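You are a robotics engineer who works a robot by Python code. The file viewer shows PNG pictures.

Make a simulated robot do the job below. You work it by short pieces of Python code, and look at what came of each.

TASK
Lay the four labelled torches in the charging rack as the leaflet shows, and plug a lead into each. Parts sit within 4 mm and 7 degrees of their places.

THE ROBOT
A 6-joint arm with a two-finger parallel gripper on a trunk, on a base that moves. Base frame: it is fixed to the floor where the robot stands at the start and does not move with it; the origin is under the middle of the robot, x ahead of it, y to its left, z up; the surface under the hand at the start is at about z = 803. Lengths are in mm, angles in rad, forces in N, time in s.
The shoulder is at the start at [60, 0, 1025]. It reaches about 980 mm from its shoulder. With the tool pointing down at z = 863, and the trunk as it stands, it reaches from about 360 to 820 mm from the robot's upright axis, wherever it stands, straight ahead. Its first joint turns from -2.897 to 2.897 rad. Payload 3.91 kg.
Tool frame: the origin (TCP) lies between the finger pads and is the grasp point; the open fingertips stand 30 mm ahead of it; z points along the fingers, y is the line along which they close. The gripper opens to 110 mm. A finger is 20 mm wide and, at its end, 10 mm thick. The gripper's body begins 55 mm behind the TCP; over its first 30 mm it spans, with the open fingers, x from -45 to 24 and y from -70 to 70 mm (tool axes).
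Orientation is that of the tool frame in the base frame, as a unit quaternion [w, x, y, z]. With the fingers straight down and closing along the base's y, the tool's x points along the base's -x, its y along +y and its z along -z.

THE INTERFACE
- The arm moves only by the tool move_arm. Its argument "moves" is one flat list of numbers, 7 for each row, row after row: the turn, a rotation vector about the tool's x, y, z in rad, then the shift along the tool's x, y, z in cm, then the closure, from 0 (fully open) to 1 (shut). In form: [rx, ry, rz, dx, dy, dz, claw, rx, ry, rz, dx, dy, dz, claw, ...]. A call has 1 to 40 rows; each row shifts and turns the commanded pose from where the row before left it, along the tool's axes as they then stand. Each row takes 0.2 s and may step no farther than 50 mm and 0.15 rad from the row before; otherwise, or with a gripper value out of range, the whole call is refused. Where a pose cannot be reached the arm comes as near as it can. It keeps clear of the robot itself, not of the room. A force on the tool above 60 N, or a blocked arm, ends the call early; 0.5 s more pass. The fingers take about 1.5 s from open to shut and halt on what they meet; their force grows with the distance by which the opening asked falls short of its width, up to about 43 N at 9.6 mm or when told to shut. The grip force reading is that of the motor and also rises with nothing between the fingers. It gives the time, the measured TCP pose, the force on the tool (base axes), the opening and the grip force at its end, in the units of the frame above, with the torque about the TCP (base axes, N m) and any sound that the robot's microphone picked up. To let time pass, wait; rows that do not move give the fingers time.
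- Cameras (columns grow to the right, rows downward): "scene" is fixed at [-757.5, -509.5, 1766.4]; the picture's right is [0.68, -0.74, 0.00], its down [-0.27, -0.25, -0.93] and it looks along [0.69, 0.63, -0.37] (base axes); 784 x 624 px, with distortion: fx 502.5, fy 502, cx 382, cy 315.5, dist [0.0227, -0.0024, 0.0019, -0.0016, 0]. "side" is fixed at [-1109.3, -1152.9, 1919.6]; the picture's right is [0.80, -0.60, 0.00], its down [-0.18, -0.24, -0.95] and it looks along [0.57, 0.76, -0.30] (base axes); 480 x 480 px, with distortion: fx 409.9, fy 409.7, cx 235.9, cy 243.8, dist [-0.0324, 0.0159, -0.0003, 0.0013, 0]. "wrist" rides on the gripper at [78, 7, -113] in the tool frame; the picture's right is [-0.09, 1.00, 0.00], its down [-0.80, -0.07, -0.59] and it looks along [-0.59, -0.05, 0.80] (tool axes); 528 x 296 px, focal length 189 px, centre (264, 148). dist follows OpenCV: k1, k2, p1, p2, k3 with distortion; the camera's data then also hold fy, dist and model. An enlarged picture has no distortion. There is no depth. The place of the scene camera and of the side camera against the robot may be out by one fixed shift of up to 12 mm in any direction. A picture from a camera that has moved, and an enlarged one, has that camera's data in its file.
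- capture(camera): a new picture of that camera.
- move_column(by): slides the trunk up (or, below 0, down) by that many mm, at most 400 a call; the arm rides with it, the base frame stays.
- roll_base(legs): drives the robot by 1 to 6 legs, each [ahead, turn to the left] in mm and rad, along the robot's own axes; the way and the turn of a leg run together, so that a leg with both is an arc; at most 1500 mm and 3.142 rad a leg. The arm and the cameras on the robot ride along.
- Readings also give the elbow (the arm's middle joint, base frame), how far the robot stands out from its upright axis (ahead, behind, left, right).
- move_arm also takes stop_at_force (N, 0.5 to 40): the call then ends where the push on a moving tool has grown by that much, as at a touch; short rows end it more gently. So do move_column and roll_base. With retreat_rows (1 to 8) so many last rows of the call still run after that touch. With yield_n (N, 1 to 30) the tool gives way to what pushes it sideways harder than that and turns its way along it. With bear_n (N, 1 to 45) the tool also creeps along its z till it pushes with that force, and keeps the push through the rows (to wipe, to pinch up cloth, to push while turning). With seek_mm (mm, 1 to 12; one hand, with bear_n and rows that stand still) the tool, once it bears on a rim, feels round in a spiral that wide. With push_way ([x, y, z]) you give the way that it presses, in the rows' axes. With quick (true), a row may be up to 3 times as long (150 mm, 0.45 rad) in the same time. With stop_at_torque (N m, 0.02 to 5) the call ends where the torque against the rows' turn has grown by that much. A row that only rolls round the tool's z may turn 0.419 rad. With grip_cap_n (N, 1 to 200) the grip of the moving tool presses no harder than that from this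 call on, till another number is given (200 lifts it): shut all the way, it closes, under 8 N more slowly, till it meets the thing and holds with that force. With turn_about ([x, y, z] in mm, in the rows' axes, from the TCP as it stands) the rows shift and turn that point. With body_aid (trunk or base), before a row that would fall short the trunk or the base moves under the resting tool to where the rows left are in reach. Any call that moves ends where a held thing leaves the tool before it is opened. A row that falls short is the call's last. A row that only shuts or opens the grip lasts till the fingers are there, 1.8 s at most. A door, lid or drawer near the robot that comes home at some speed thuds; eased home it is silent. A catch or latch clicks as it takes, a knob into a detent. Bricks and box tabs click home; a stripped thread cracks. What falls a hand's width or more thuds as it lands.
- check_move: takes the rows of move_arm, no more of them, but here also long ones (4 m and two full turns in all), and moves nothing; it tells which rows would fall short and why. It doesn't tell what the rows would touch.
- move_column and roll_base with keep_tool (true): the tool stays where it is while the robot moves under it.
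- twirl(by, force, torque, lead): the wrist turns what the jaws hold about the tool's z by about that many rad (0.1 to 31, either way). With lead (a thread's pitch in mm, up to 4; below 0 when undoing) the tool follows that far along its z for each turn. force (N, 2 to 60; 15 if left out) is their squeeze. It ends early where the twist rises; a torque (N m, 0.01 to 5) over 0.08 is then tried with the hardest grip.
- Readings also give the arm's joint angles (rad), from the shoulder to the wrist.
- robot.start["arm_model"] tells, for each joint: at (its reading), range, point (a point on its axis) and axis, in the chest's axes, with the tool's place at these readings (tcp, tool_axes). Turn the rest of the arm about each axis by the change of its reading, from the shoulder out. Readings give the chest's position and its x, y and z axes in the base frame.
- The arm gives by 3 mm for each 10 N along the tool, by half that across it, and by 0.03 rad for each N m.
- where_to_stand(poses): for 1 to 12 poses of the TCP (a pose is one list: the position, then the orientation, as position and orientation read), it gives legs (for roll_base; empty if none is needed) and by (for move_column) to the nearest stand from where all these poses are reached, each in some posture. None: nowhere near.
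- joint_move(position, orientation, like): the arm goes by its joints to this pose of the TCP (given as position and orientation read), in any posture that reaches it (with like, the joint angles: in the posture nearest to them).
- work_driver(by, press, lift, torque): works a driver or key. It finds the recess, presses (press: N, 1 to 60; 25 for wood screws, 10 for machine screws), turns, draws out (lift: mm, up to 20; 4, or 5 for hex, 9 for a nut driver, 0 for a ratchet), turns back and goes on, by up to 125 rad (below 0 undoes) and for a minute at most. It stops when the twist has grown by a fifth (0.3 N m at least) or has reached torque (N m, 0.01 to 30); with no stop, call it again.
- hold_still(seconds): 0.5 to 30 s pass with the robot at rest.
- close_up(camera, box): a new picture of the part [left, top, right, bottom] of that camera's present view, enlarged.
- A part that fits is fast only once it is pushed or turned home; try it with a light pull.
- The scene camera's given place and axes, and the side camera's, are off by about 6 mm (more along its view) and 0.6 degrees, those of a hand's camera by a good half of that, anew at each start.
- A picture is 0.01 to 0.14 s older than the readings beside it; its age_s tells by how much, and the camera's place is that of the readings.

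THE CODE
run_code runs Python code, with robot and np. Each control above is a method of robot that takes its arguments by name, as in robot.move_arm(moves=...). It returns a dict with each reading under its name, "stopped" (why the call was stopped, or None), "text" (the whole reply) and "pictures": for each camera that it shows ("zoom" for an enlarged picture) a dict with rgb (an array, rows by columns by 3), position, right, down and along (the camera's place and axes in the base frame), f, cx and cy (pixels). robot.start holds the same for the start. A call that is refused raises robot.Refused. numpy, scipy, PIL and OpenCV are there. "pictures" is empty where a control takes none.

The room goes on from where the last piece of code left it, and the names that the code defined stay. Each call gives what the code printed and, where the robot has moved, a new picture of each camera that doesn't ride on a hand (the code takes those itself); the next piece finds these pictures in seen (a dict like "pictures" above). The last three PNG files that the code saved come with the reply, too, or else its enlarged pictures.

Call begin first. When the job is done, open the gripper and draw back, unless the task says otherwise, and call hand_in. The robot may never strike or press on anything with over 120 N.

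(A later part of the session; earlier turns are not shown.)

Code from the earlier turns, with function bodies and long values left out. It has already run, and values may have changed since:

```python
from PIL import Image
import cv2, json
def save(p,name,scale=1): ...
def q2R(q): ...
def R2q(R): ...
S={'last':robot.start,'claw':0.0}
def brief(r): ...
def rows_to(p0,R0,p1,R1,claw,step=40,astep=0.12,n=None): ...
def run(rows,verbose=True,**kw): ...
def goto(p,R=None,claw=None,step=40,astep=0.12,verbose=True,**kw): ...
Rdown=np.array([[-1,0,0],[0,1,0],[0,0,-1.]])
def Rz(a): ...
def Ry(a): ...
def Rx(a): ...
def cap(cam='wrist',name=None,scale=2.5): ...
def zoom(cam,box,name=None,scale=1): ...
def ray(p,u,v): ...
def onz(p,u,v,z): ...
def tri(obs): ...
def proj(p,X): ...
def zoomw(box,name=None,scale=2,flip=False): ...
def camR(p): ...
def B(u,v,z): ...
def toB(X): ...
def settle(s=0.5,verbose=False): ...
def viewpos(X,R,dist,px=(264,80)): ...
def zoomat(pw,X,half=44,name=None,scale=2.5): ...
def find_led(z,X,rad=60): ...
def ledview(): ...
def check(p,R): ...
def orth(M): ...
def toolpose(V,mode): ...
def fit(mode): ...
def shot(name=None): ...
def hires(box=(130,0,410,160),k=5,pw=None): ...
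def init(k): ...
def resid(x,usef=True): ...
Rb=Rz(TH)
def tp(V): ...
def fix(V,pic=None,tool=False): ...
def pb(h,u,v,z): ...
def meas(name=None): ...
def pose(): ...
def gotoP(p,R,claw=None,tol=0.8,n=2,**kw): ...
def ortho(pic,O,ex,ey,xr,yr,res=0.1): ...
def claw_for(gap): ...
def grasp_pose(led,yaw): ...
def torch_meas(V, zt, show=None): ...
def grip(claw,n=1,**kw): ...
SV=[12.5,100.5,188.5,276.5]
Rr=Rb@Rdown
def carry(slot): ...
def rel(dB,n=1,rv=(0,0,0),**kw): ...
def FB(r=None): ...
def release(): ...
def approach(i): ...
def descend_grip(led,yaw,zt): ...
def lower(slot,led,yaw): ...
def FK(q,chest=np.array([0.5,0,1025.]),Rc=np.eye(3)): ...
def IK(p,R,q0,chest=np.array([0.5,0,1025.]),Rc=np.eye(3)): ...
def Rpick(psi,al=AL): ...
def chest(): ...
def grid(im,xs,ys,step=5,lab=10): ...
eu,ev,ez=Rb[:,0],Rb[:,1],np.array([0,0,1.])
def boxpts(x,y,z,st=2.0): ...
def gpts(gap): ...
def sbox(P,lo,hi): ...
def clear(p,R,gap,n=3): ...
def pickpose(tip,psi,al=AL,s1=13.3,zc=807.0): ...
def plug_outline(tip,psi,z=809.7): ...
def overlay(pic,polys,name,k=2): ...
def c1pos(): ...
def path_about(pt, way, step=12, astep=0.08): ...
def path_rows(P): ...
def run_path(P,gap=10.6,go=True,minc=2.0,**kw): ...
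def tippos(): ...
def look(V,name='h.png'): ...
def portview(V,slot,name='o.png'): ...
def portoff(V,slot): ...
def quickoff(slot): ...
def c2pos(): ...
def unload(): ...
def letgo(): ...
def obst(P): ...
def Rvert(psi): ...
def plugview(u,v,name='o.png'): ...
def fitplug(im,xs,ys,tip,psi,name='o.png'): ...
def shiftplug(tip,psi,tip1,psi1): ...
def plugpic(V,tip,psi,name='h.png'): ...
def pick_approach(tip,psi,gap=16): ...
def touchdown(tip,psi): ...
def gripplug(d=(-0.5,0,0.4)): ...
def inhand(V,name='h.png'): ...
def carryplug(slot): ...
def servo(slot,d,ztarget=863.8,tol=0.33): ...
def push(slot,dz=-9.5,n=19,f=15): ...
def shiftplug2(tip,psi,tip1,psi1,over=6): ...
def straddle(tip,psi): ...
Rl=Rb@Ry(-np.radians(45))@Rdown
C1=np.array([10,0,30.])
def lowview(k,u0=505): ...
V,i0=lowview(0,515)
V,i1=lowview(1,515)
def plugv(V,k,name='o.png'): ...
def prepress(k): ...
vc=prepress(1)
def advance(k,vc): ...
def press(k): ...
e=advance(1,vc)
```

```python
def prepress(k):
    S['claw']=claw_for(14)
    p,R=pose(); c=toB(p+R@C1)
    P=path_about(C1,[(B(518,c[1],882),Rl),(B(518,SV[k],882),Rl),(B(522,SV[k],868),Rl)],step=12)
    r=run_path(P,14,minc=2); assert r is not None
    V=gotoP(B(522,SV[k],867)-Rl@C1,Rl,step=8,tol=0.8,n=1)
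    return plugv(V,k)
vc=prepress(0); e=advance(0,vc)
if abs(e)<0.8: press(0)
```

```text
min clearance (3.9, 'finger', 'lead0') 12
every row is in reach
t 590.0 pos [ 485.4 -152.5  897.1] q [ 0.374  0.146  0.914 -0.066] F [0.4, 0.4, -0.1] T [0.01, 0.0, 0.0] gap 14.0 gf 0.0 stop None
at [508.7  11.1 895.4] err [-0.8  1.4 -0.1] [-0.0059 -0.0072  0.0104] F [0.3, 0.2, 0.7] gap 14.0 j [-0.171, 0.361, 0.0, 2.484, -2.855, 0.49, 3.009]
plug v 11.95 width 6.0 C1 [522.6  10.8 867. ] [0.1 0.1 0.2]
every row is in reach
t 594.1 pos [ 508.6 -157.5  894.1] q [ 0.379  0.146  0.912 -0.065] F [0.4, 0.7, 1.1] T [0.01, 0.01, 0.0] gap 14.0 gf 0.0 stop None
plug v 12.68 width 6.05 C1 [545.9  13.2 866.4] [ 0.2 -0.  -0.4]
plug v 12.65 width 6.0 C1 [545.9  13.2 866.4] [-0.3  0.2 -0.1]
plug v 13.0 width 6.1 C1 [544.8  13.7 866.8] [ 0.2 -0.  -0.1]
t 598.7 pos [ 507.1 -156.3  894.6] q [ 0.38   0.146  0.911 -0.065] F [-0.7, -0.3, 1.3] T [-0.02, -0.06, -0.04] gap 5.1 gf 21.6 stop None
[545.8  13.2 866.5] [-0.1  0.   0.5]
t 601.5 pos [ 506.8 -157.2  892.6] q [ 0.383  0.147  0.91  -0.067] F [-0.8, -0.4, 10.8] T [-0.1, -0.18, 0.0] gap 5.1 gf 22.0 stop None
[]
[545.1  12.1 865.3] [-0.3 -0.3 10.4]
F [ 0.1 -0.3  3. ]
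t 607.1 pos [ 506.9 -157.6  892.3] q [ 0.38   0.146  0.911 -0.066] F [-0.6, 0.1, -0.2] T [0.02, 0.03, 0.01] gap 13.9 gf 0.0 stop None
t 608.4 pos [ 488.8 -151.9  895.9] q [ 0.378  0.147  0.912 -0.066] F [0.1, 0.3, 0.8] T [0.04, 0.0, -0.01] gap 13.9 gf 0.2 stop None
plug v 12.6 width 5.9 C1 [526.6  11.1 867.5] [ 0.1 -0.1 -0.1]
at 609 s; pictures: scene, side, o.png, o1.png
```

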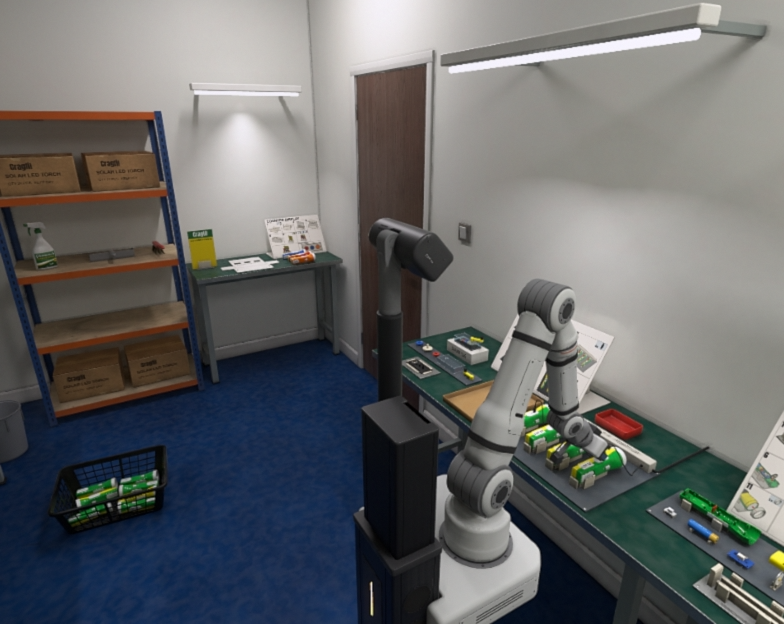

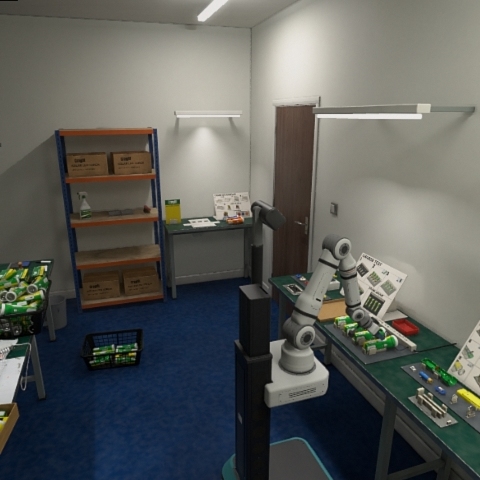

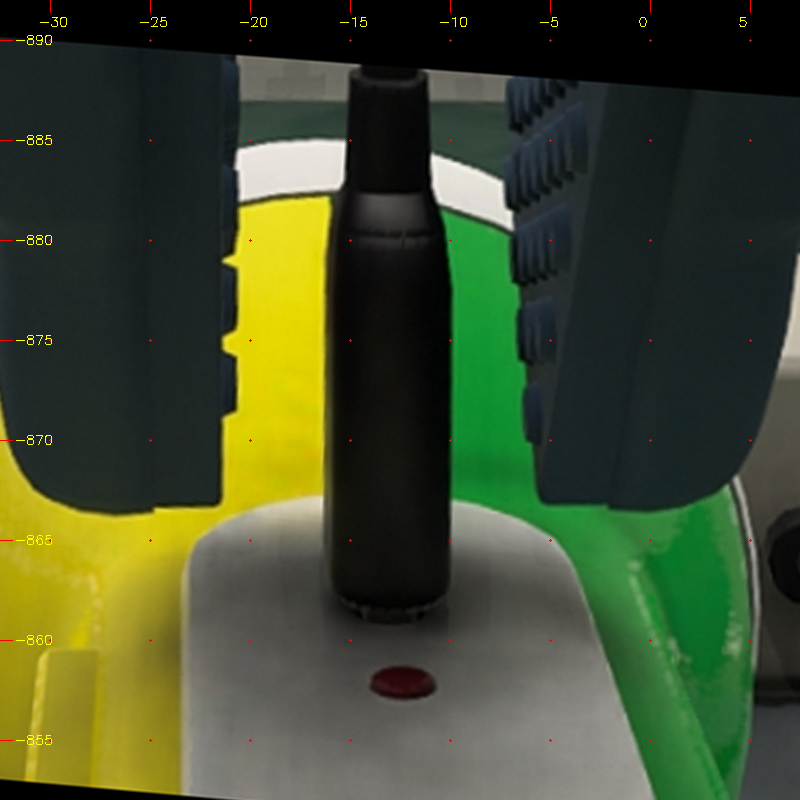

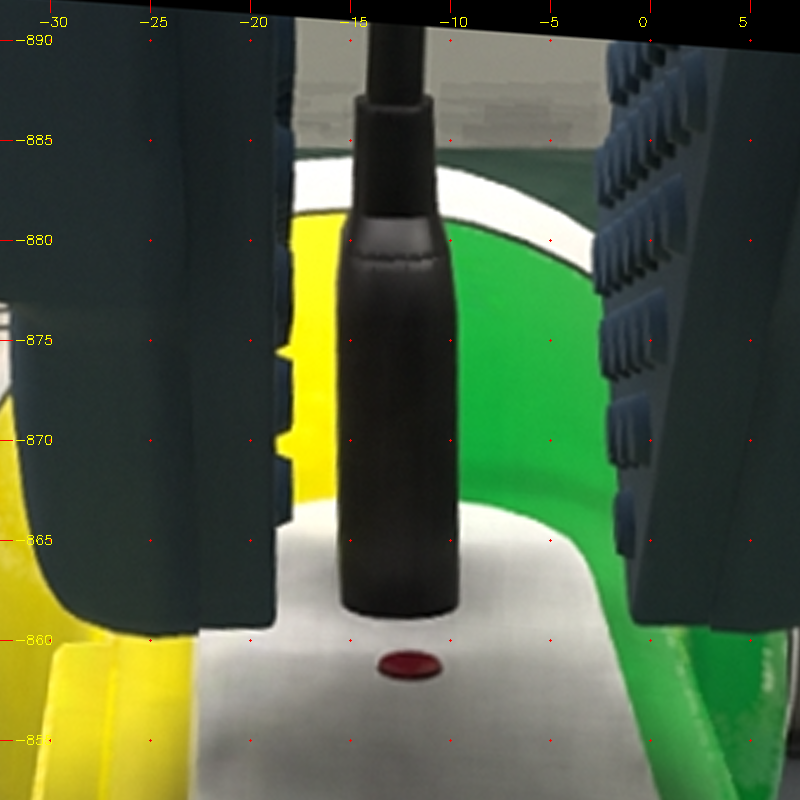

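```python
R38=Rb@Ry(-np.radians(37))@Rdown
P=path_about(C1,[(B(519,12,878),R38),(B(510,12,890),R38)],step=5,astep=0.04); r=run_path(P,14,minc=0,stop_at_force=4); assert r is not None and not r['stopped']
V=meas(); print(c1pos())
P=path_about(C1,[(B(510,SV[2],890),R38),(B(515,SV[2],884),Rl)],step=20); r=run_path(P,14,minc=5); assert r is not None
vc=prepress(2); e=advance(2,vc)
if abs(e)<0.8: press(2)
import shutil; shutil.copy('o1.png','p2.png')
vc=prepress(3); e=advance(3,vc)
if abs(e)<0.8: press(3)
Image.fromarray(np.concatenate([np.array(Image.open('p2.png')),np.array(Image.open('o1.png'))],1)).save('o2.png')
```

```text
min clearance (0.7, 'finger', 'lead0') 7
every row is in reach
t 610.8 pos [ 476.5 -147.9  920.1] q [ 0.311  0.153  0.936 -0.052] F [0.4, 0.0, -0.3] T [-0.01, 0.01, 0.0] gap 13.9 gf 0.1 stop None
[509.   11.4 890.5]
min clearance (10.9, 'finger', 'lead2') 11
every row is in reach
t 614.0 pos [535.1  20.2 912. ] q [ 0.378  0.15   0.912 -0.061] F [0.3, -0.6, -1.6] T [0.0, -0.05, 0.02] gap 13.9 gf 0.1 stop None
min clearance (3.9, 'finger', 'lead2') 4
every row is in reach
t 615.1 pos [543.3  16.7 896.7] q [ 0.379  0.151  0.911 -0.062] F [0.9, -0.8, 1.1] T [-0.02, -0.02, 0.03] gap 13.9 gf 0.1 stop None
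at [507.9 188.9 894.9] err [-0.1 -0.4  0.3] [-0.002   0.002  -0.0023] F [0.0, 0.3, 1.0] gap 13.9 j [-0.63, 0.457, 0.0, 2.281, -2.091, 0.511, 2.641]
plug v 189.75 width 6.0 C1 [522.1 188.8 866.7] [-0.3 -0.1 -0.3]
every row is in reach
t 619.3 pos [563.3   9.4 894.2] q [ 0.378  0.15   0.911 -0.062] F [-0.1, -0.1, -0.4] T [0.0, -0.01, 0.01] gap 13.9 gf 0.1 stop None
plug v 188.32 width 6.05 C1 [545.3 188.1 866.8] [ 0.3  0.1 -0.2]
t 621.1 pos [563.2   9.1 894.5] q [ 0.379  0.147  0.912 -0.061] F [1.4, 0.8, 0.6] T [0.02, -0.04, 0.0] gap 5.2 gf 22.5 stop None
[545.8 188.6 866.5] [0.8 0.5 0.8]
t 623.8 pos [562.4  11.  893.3] q [ 0.381  0.148  0.911 -0.059] F [0.2, 0.1, 12.2] T [-0.04, -0.18, -0.01] gap 5.2 gf 23.0 stop None
[]
[545.1 189.6 865.7] [-0.4 -0.5 12.6]
F [0.3 0.1 0.5]
t 629.3 pos [562.8  11.  893.3] q [ 0.376  0.148  0.913 -0.059] F [0.1, 0.6, 0.2] T [-0.01, -0.02, 0.02] gap 14.0 gf 0.0 stop None
t 630.9 pos [541.1  18.5 896.9] q [ 0.376  0.148  0.913 -0.059] F [0.5, -0.4, 0.1] T [0.03, 0.0, -0.02] gap 14.0 gf 0.0 stop None
plug v 189.42 width 5.95 C1 [521.5 189.7 869.1] [-0.4  0.   0. ]
min clearance (3.9, 'finger', 'lead3') 12
every row is in reach
t 634.3 pos [569.9  99.2 896.5] q [ 0.379  0.15   0.911 -0.063] F [0.4, -0.5, 0.2] T [0.0, 0.0, 0.01] gap 14.0 gf 0.1 stop None
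at [508.2 276.4 895.9] err [-0.3  0.1 -0.6] [ 0.0053 -0.0048  0.0012] F [-0.2, -0.2, -0.5] gap 14.0 j [-0.785, 0.538, 0.0, 2.103, -1.756, 0.532, 2.41]
plug v 276.22 width 5.85 C1 [522.2 276.6 867.5] [ 0.4 -0.2  0.1]
every row is in reach
t 638.5 pos [591.9  92.5 895.4] q [ 0.377  0.15   0.912 -0.062] F [0.4, -0.3, 0.4] T [0.01, 0.04, 0.02] gap 14.0 gf 0.0 stop None
plug v 276.7 width 6.0 C1 [545.7 276.2 867.2] [-0.  -0.6 -0. ]
plug v 276.7 width 6.0 C1 [545.7 276.2 867.2] [ 0.4 -0.1 -0.2]
plug v 276.72 width 5.95 C1 [545.7 276.2 867.2] [-0.1 -0.1  0.3]
t 642.6 pos [592.2  93.  894.4] q [ 0.377  0.149  0.912 -0.061] F [-0.2, 0.2, 0.2] T [-0.04, -0.01, -0.01] gap 4.9 gf 22.7 stop None
[545.4 277.1 865.6] [ 0.2 -0.3 -0.1]
t 645.3 pos [590.3  93.2 892.4] q [ 0.38   0.149  0.911 -0.062] F [-0.9, -1.4, 11.2] T [-0.12, -0.17, -0.05] gap 4.9 gf 23.0 stop None
[]
[544.6 276.9 864.9] [ 0.4 -1.4 11.2]
F [ 0.2 -0.1  0.8]
t 650.9 pos [590.7  93.2 892. ] q [ 0.377  0.15   0.912 -0.062] F [-0.6, -0.1, 0.6] T [0.0, -0.02, 0.07] gap 14.0 gf 0.0 stop None
t 652.6 pos [568.   99.2 896.2] q [ 0.377  0.15   0.912 -0.062] F [1.0, 1.1, 0.2] T [0.02, -0.01, 0.01] gap 14.0 gf 0.1 stop None
plug v 276.5 width 5.9 C1 [520.6 276.2 867.8] [-0.   0.5 -0.7]
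at 653 s; pictures: scene, side, o.png, o1.png, o2.png
```

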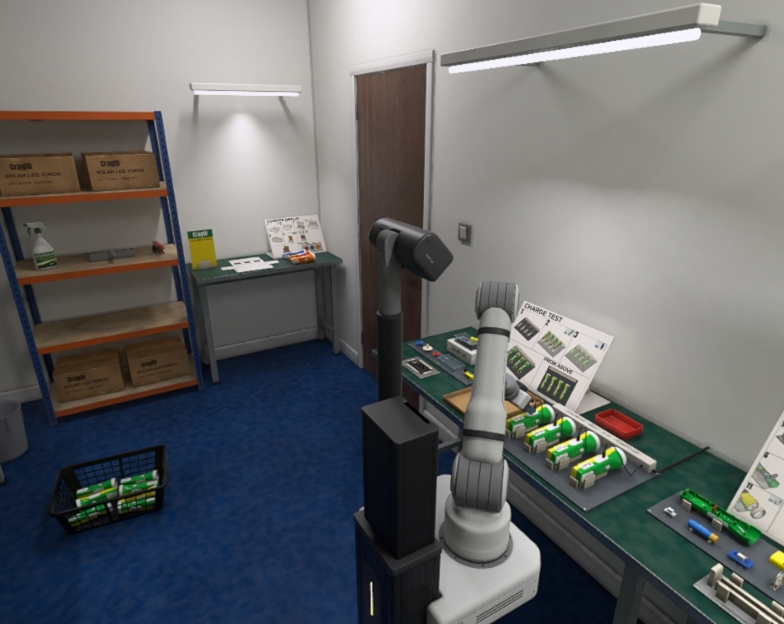

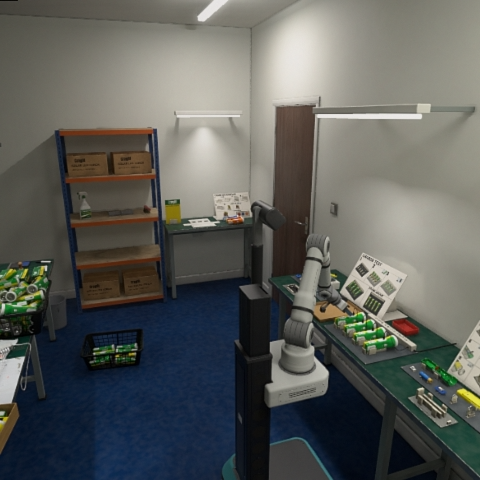

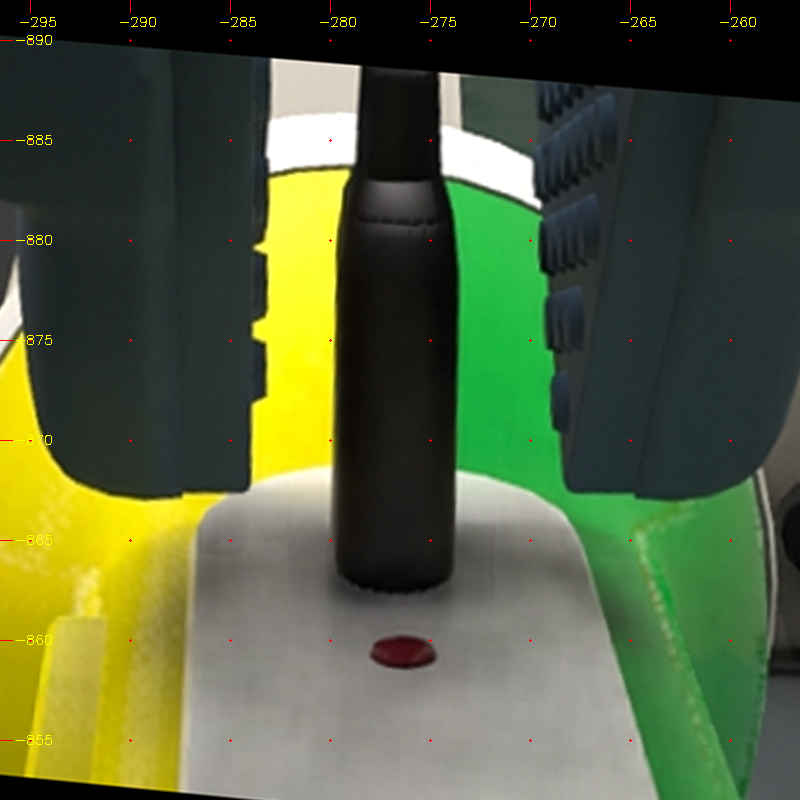

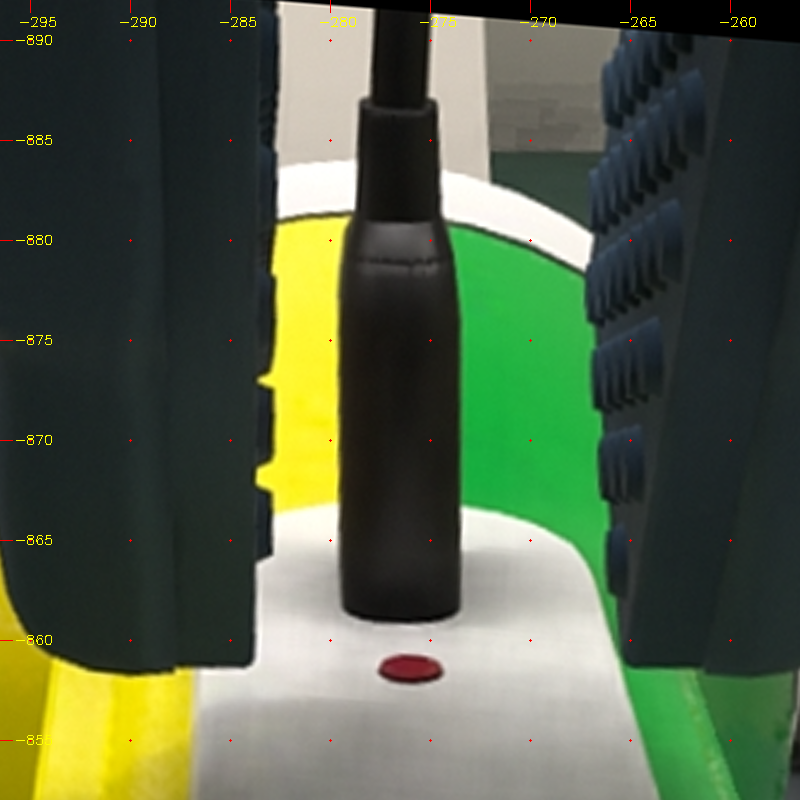

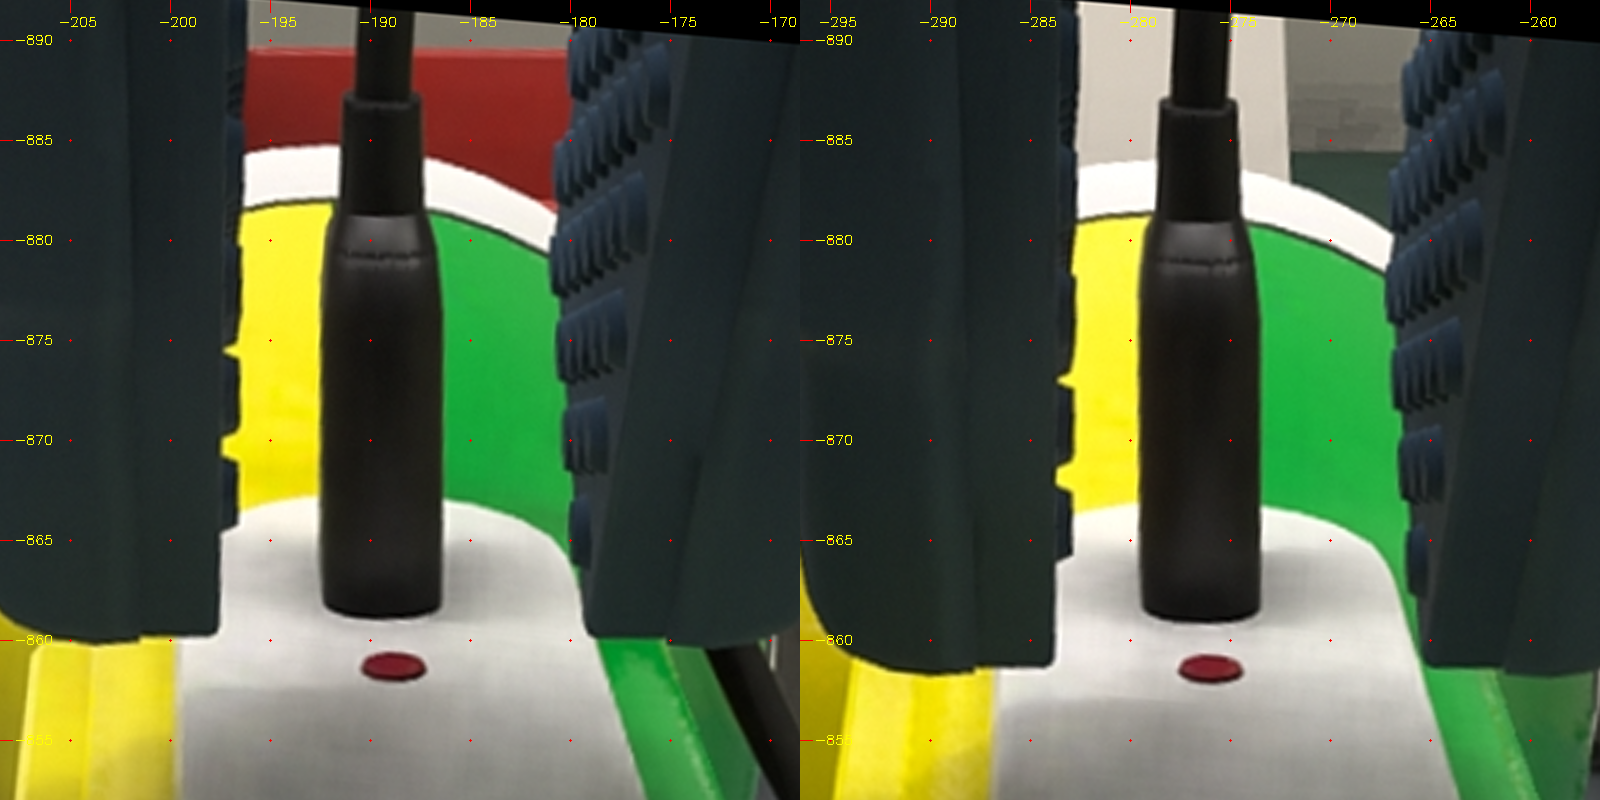

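```python
P=path_about(C1,[(B(505,276,885),Rl),(B(490,276,960),Rl)],step=15); r=run_path(P,14,minc=2); assert r is not None
S['claw']=0.0
P=path_about(np.zeros(3),[(B(500,276,1030),Rr),(B(585,140,1075),Rb@Ry(0.3)@Rdown)],step=25); r=run_path(P,110); assert r is not None
V=meas(); h=V['h']=hires((140,0,400,170),5,V['pw']); f=fix(V,h)
im,xs,ys=ortho(f,[0,0,860.5],-ev,-eu,(-320,30),(-640,-420),0.25)
for v in SV: cv2.line(im,(int((-v+320)/.25),0),(int((-v+320)/.25),im.shape[0]),(255,0,0),1)
for u in (440.8,536.3): cv2.line(im,(0,int((-u+640)/.25)),(im.shape[1],int((-u+640)/.25)),(255,0,0),1)
Image.fromarray(im).save('o.png')
for k in range(4):
    X=B(536.5,SV[k],861.7); z=zoomat(f,X); zf=fix(V,z); l=find_led(zf,X,40)
    print(k,'LED offset',None if l is None else np.round(toB(onz(zf,l[0]+.5,l[1]+.5,861.7))-[536.3,SV[k],861.7],1))
```

```text
min clearance (13.1, 'finger', 'lead3') 8
every row is in reach
t 655.1 pos [540.7 111.  988.3] q [ 0.377  0.15   0.912 -0.062] F [-0.5, -0.2, -0.4] T [0.01, -0.02, -0.03] gap 14.0 gf 0.1 stop None
min clearance (70.9, 'finger', 'lead3') 17
every row is in reach
t 658.9 pos [ 597.7  -54.  1074.7] q [-0.149  0.16   0.976  0.025] F [0.3, 0.1, 0.7] T [0.0, -0.01, -0.01] gap 110.1 gf 0.0 stop None
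0 LED offset None
1 LED offset None
2 LED offset None
3 LED offset None
at 659 s; pictures: scene, side, o.png
```

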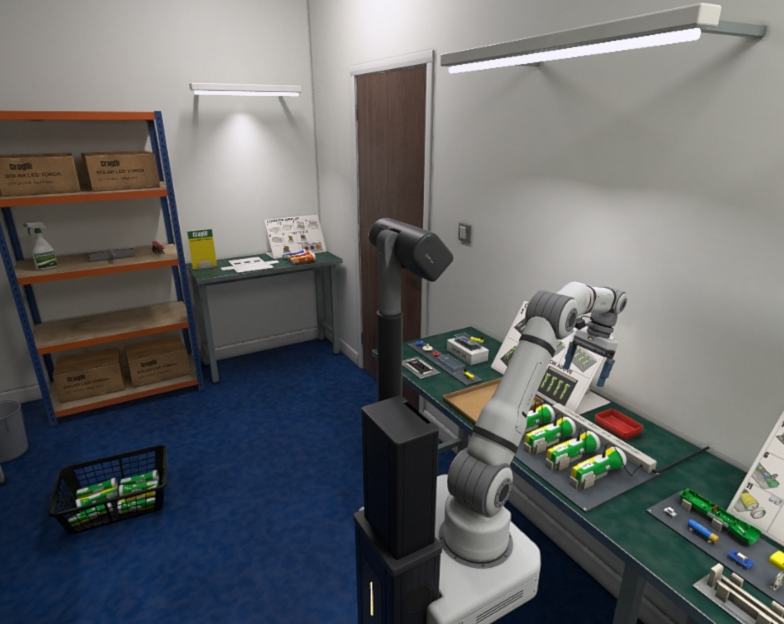

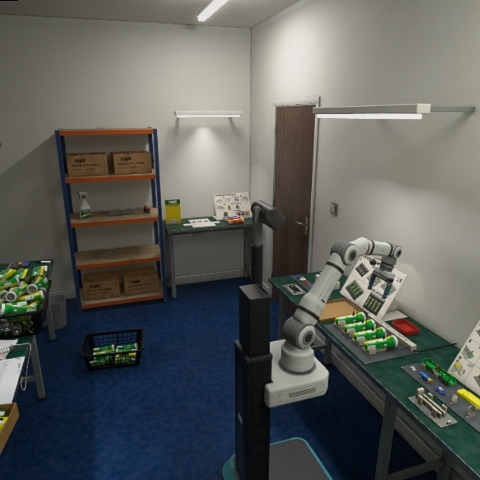

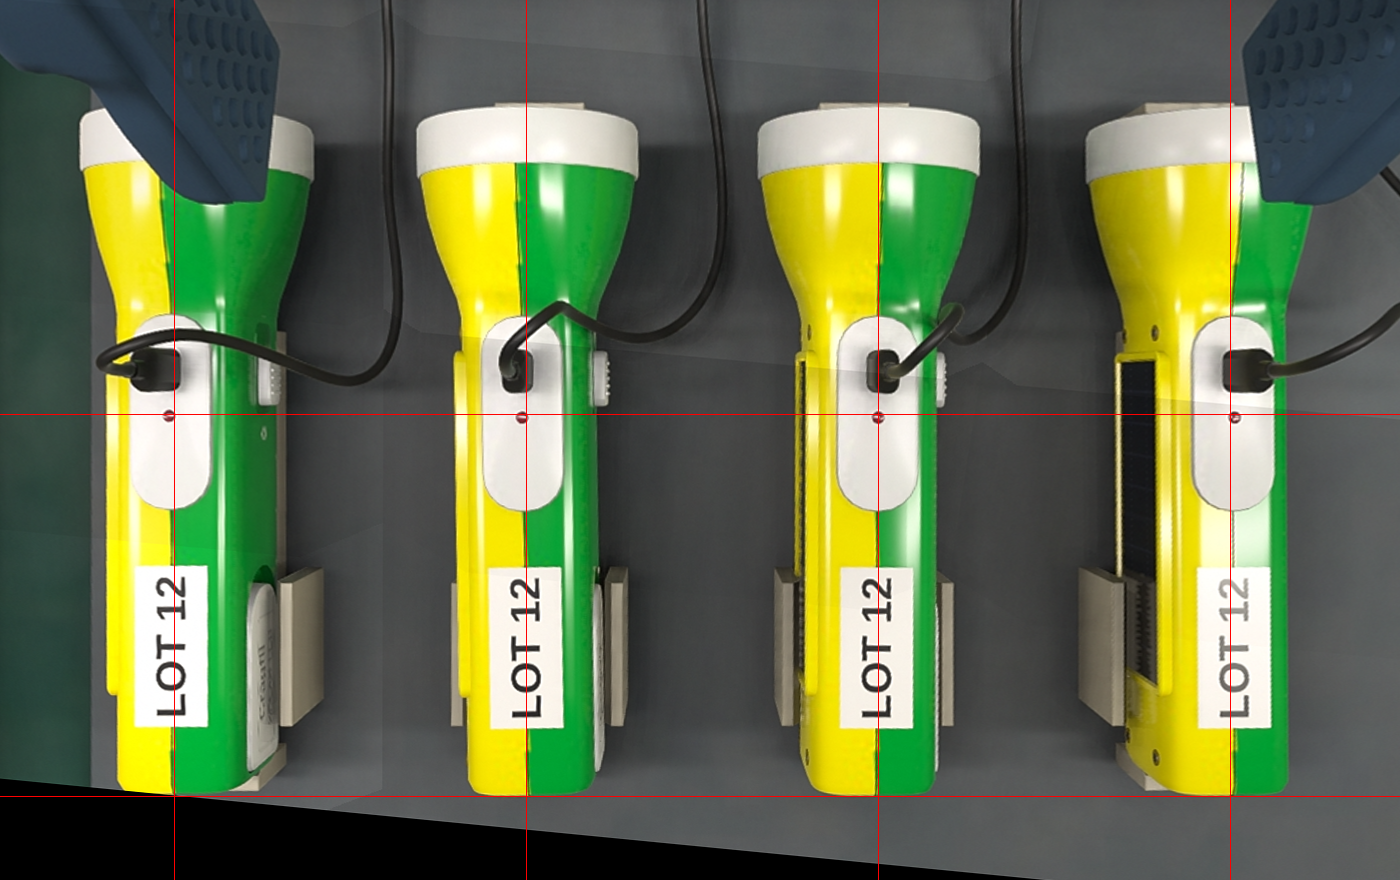

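```python
goto(B(420,300,1100),Rr,0.0)
r=robot.hold_still(seconds=3); S['last']=r; brief(r)
z=zoom('scene',[495,385,665,520],'z1.png',1.5)
z=zoom('side',[300,245,430,375],'z2.png',1.7)
```

```text
t 661.0 pos [ 494.3  153.5 1100.3] q [ 0.     0.162  0.987 -0.002] F [-0.1, 0.0, 1.0] T [0.0, 0.0, 0.0] gap 110.1 gf 0.1 stop None
t 664.0 pos [ 494.2  153.3 1100.4] q [ 0.     0.16   0.987 -0.002] F [-0.2, 0.1, 0.1] T [0.03, 0.0, 0.0] gap 110.1 gf 0.0 stop None
at 664 s; pictures: scene, side, z1.png, z2.png
```

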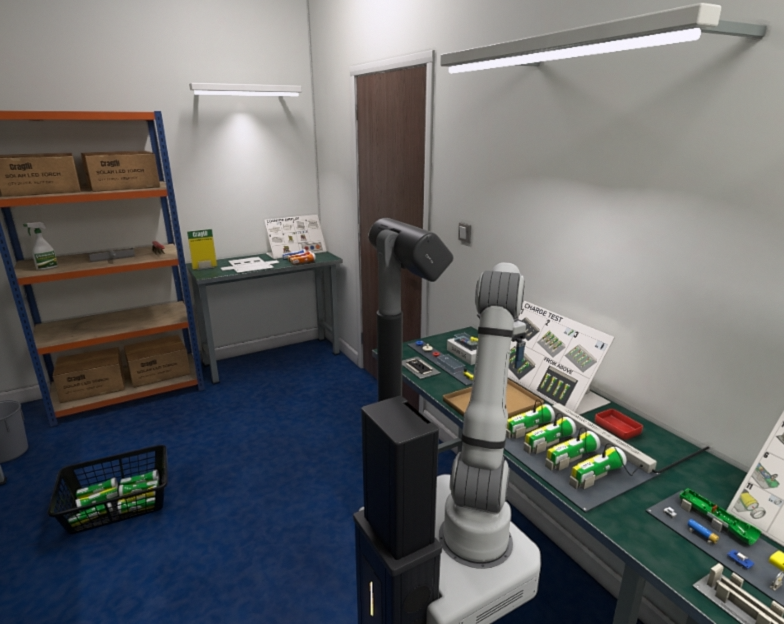

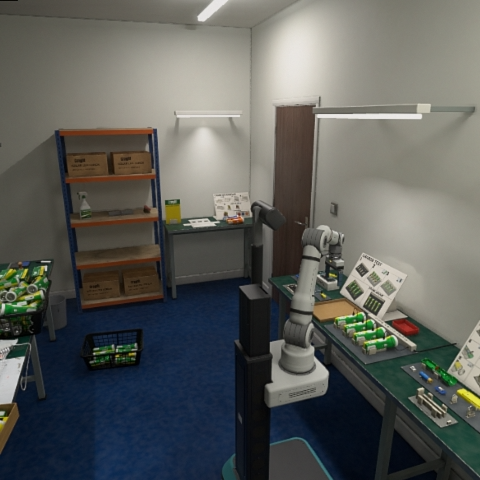

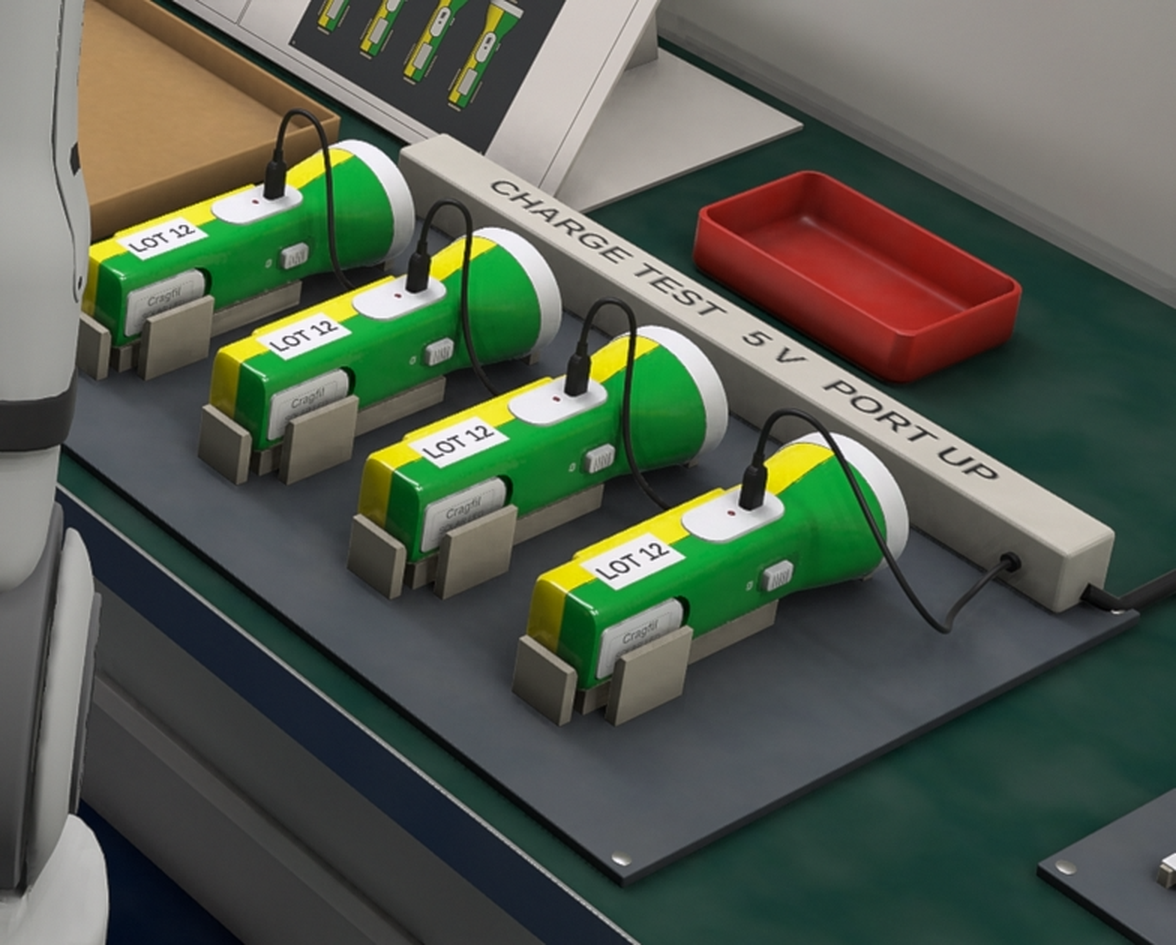

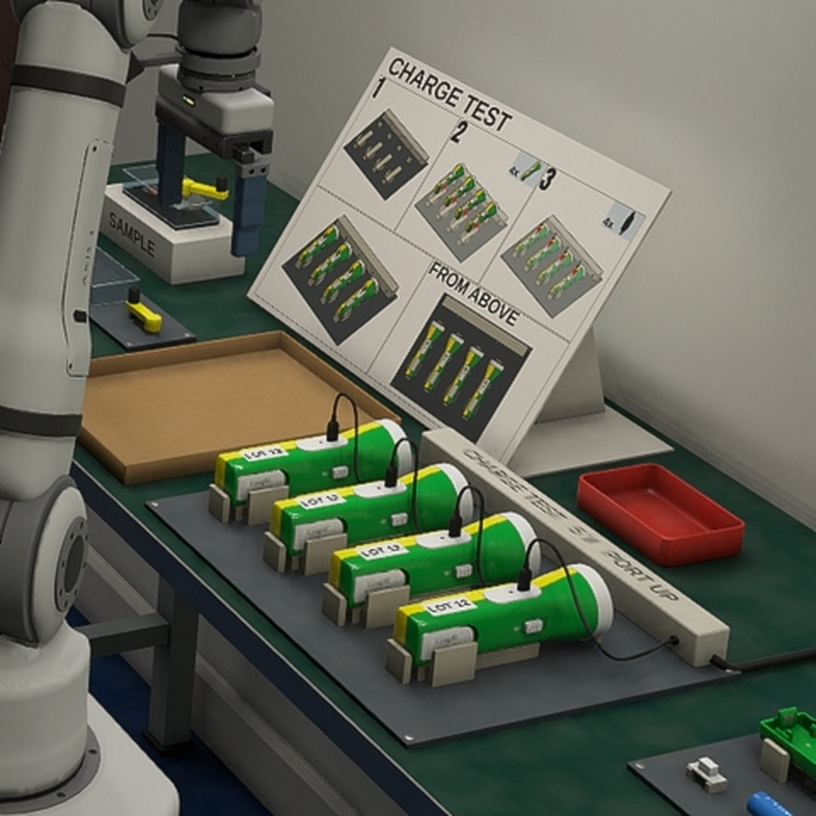

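Request:
hand_in()

```text
Handed in.
```

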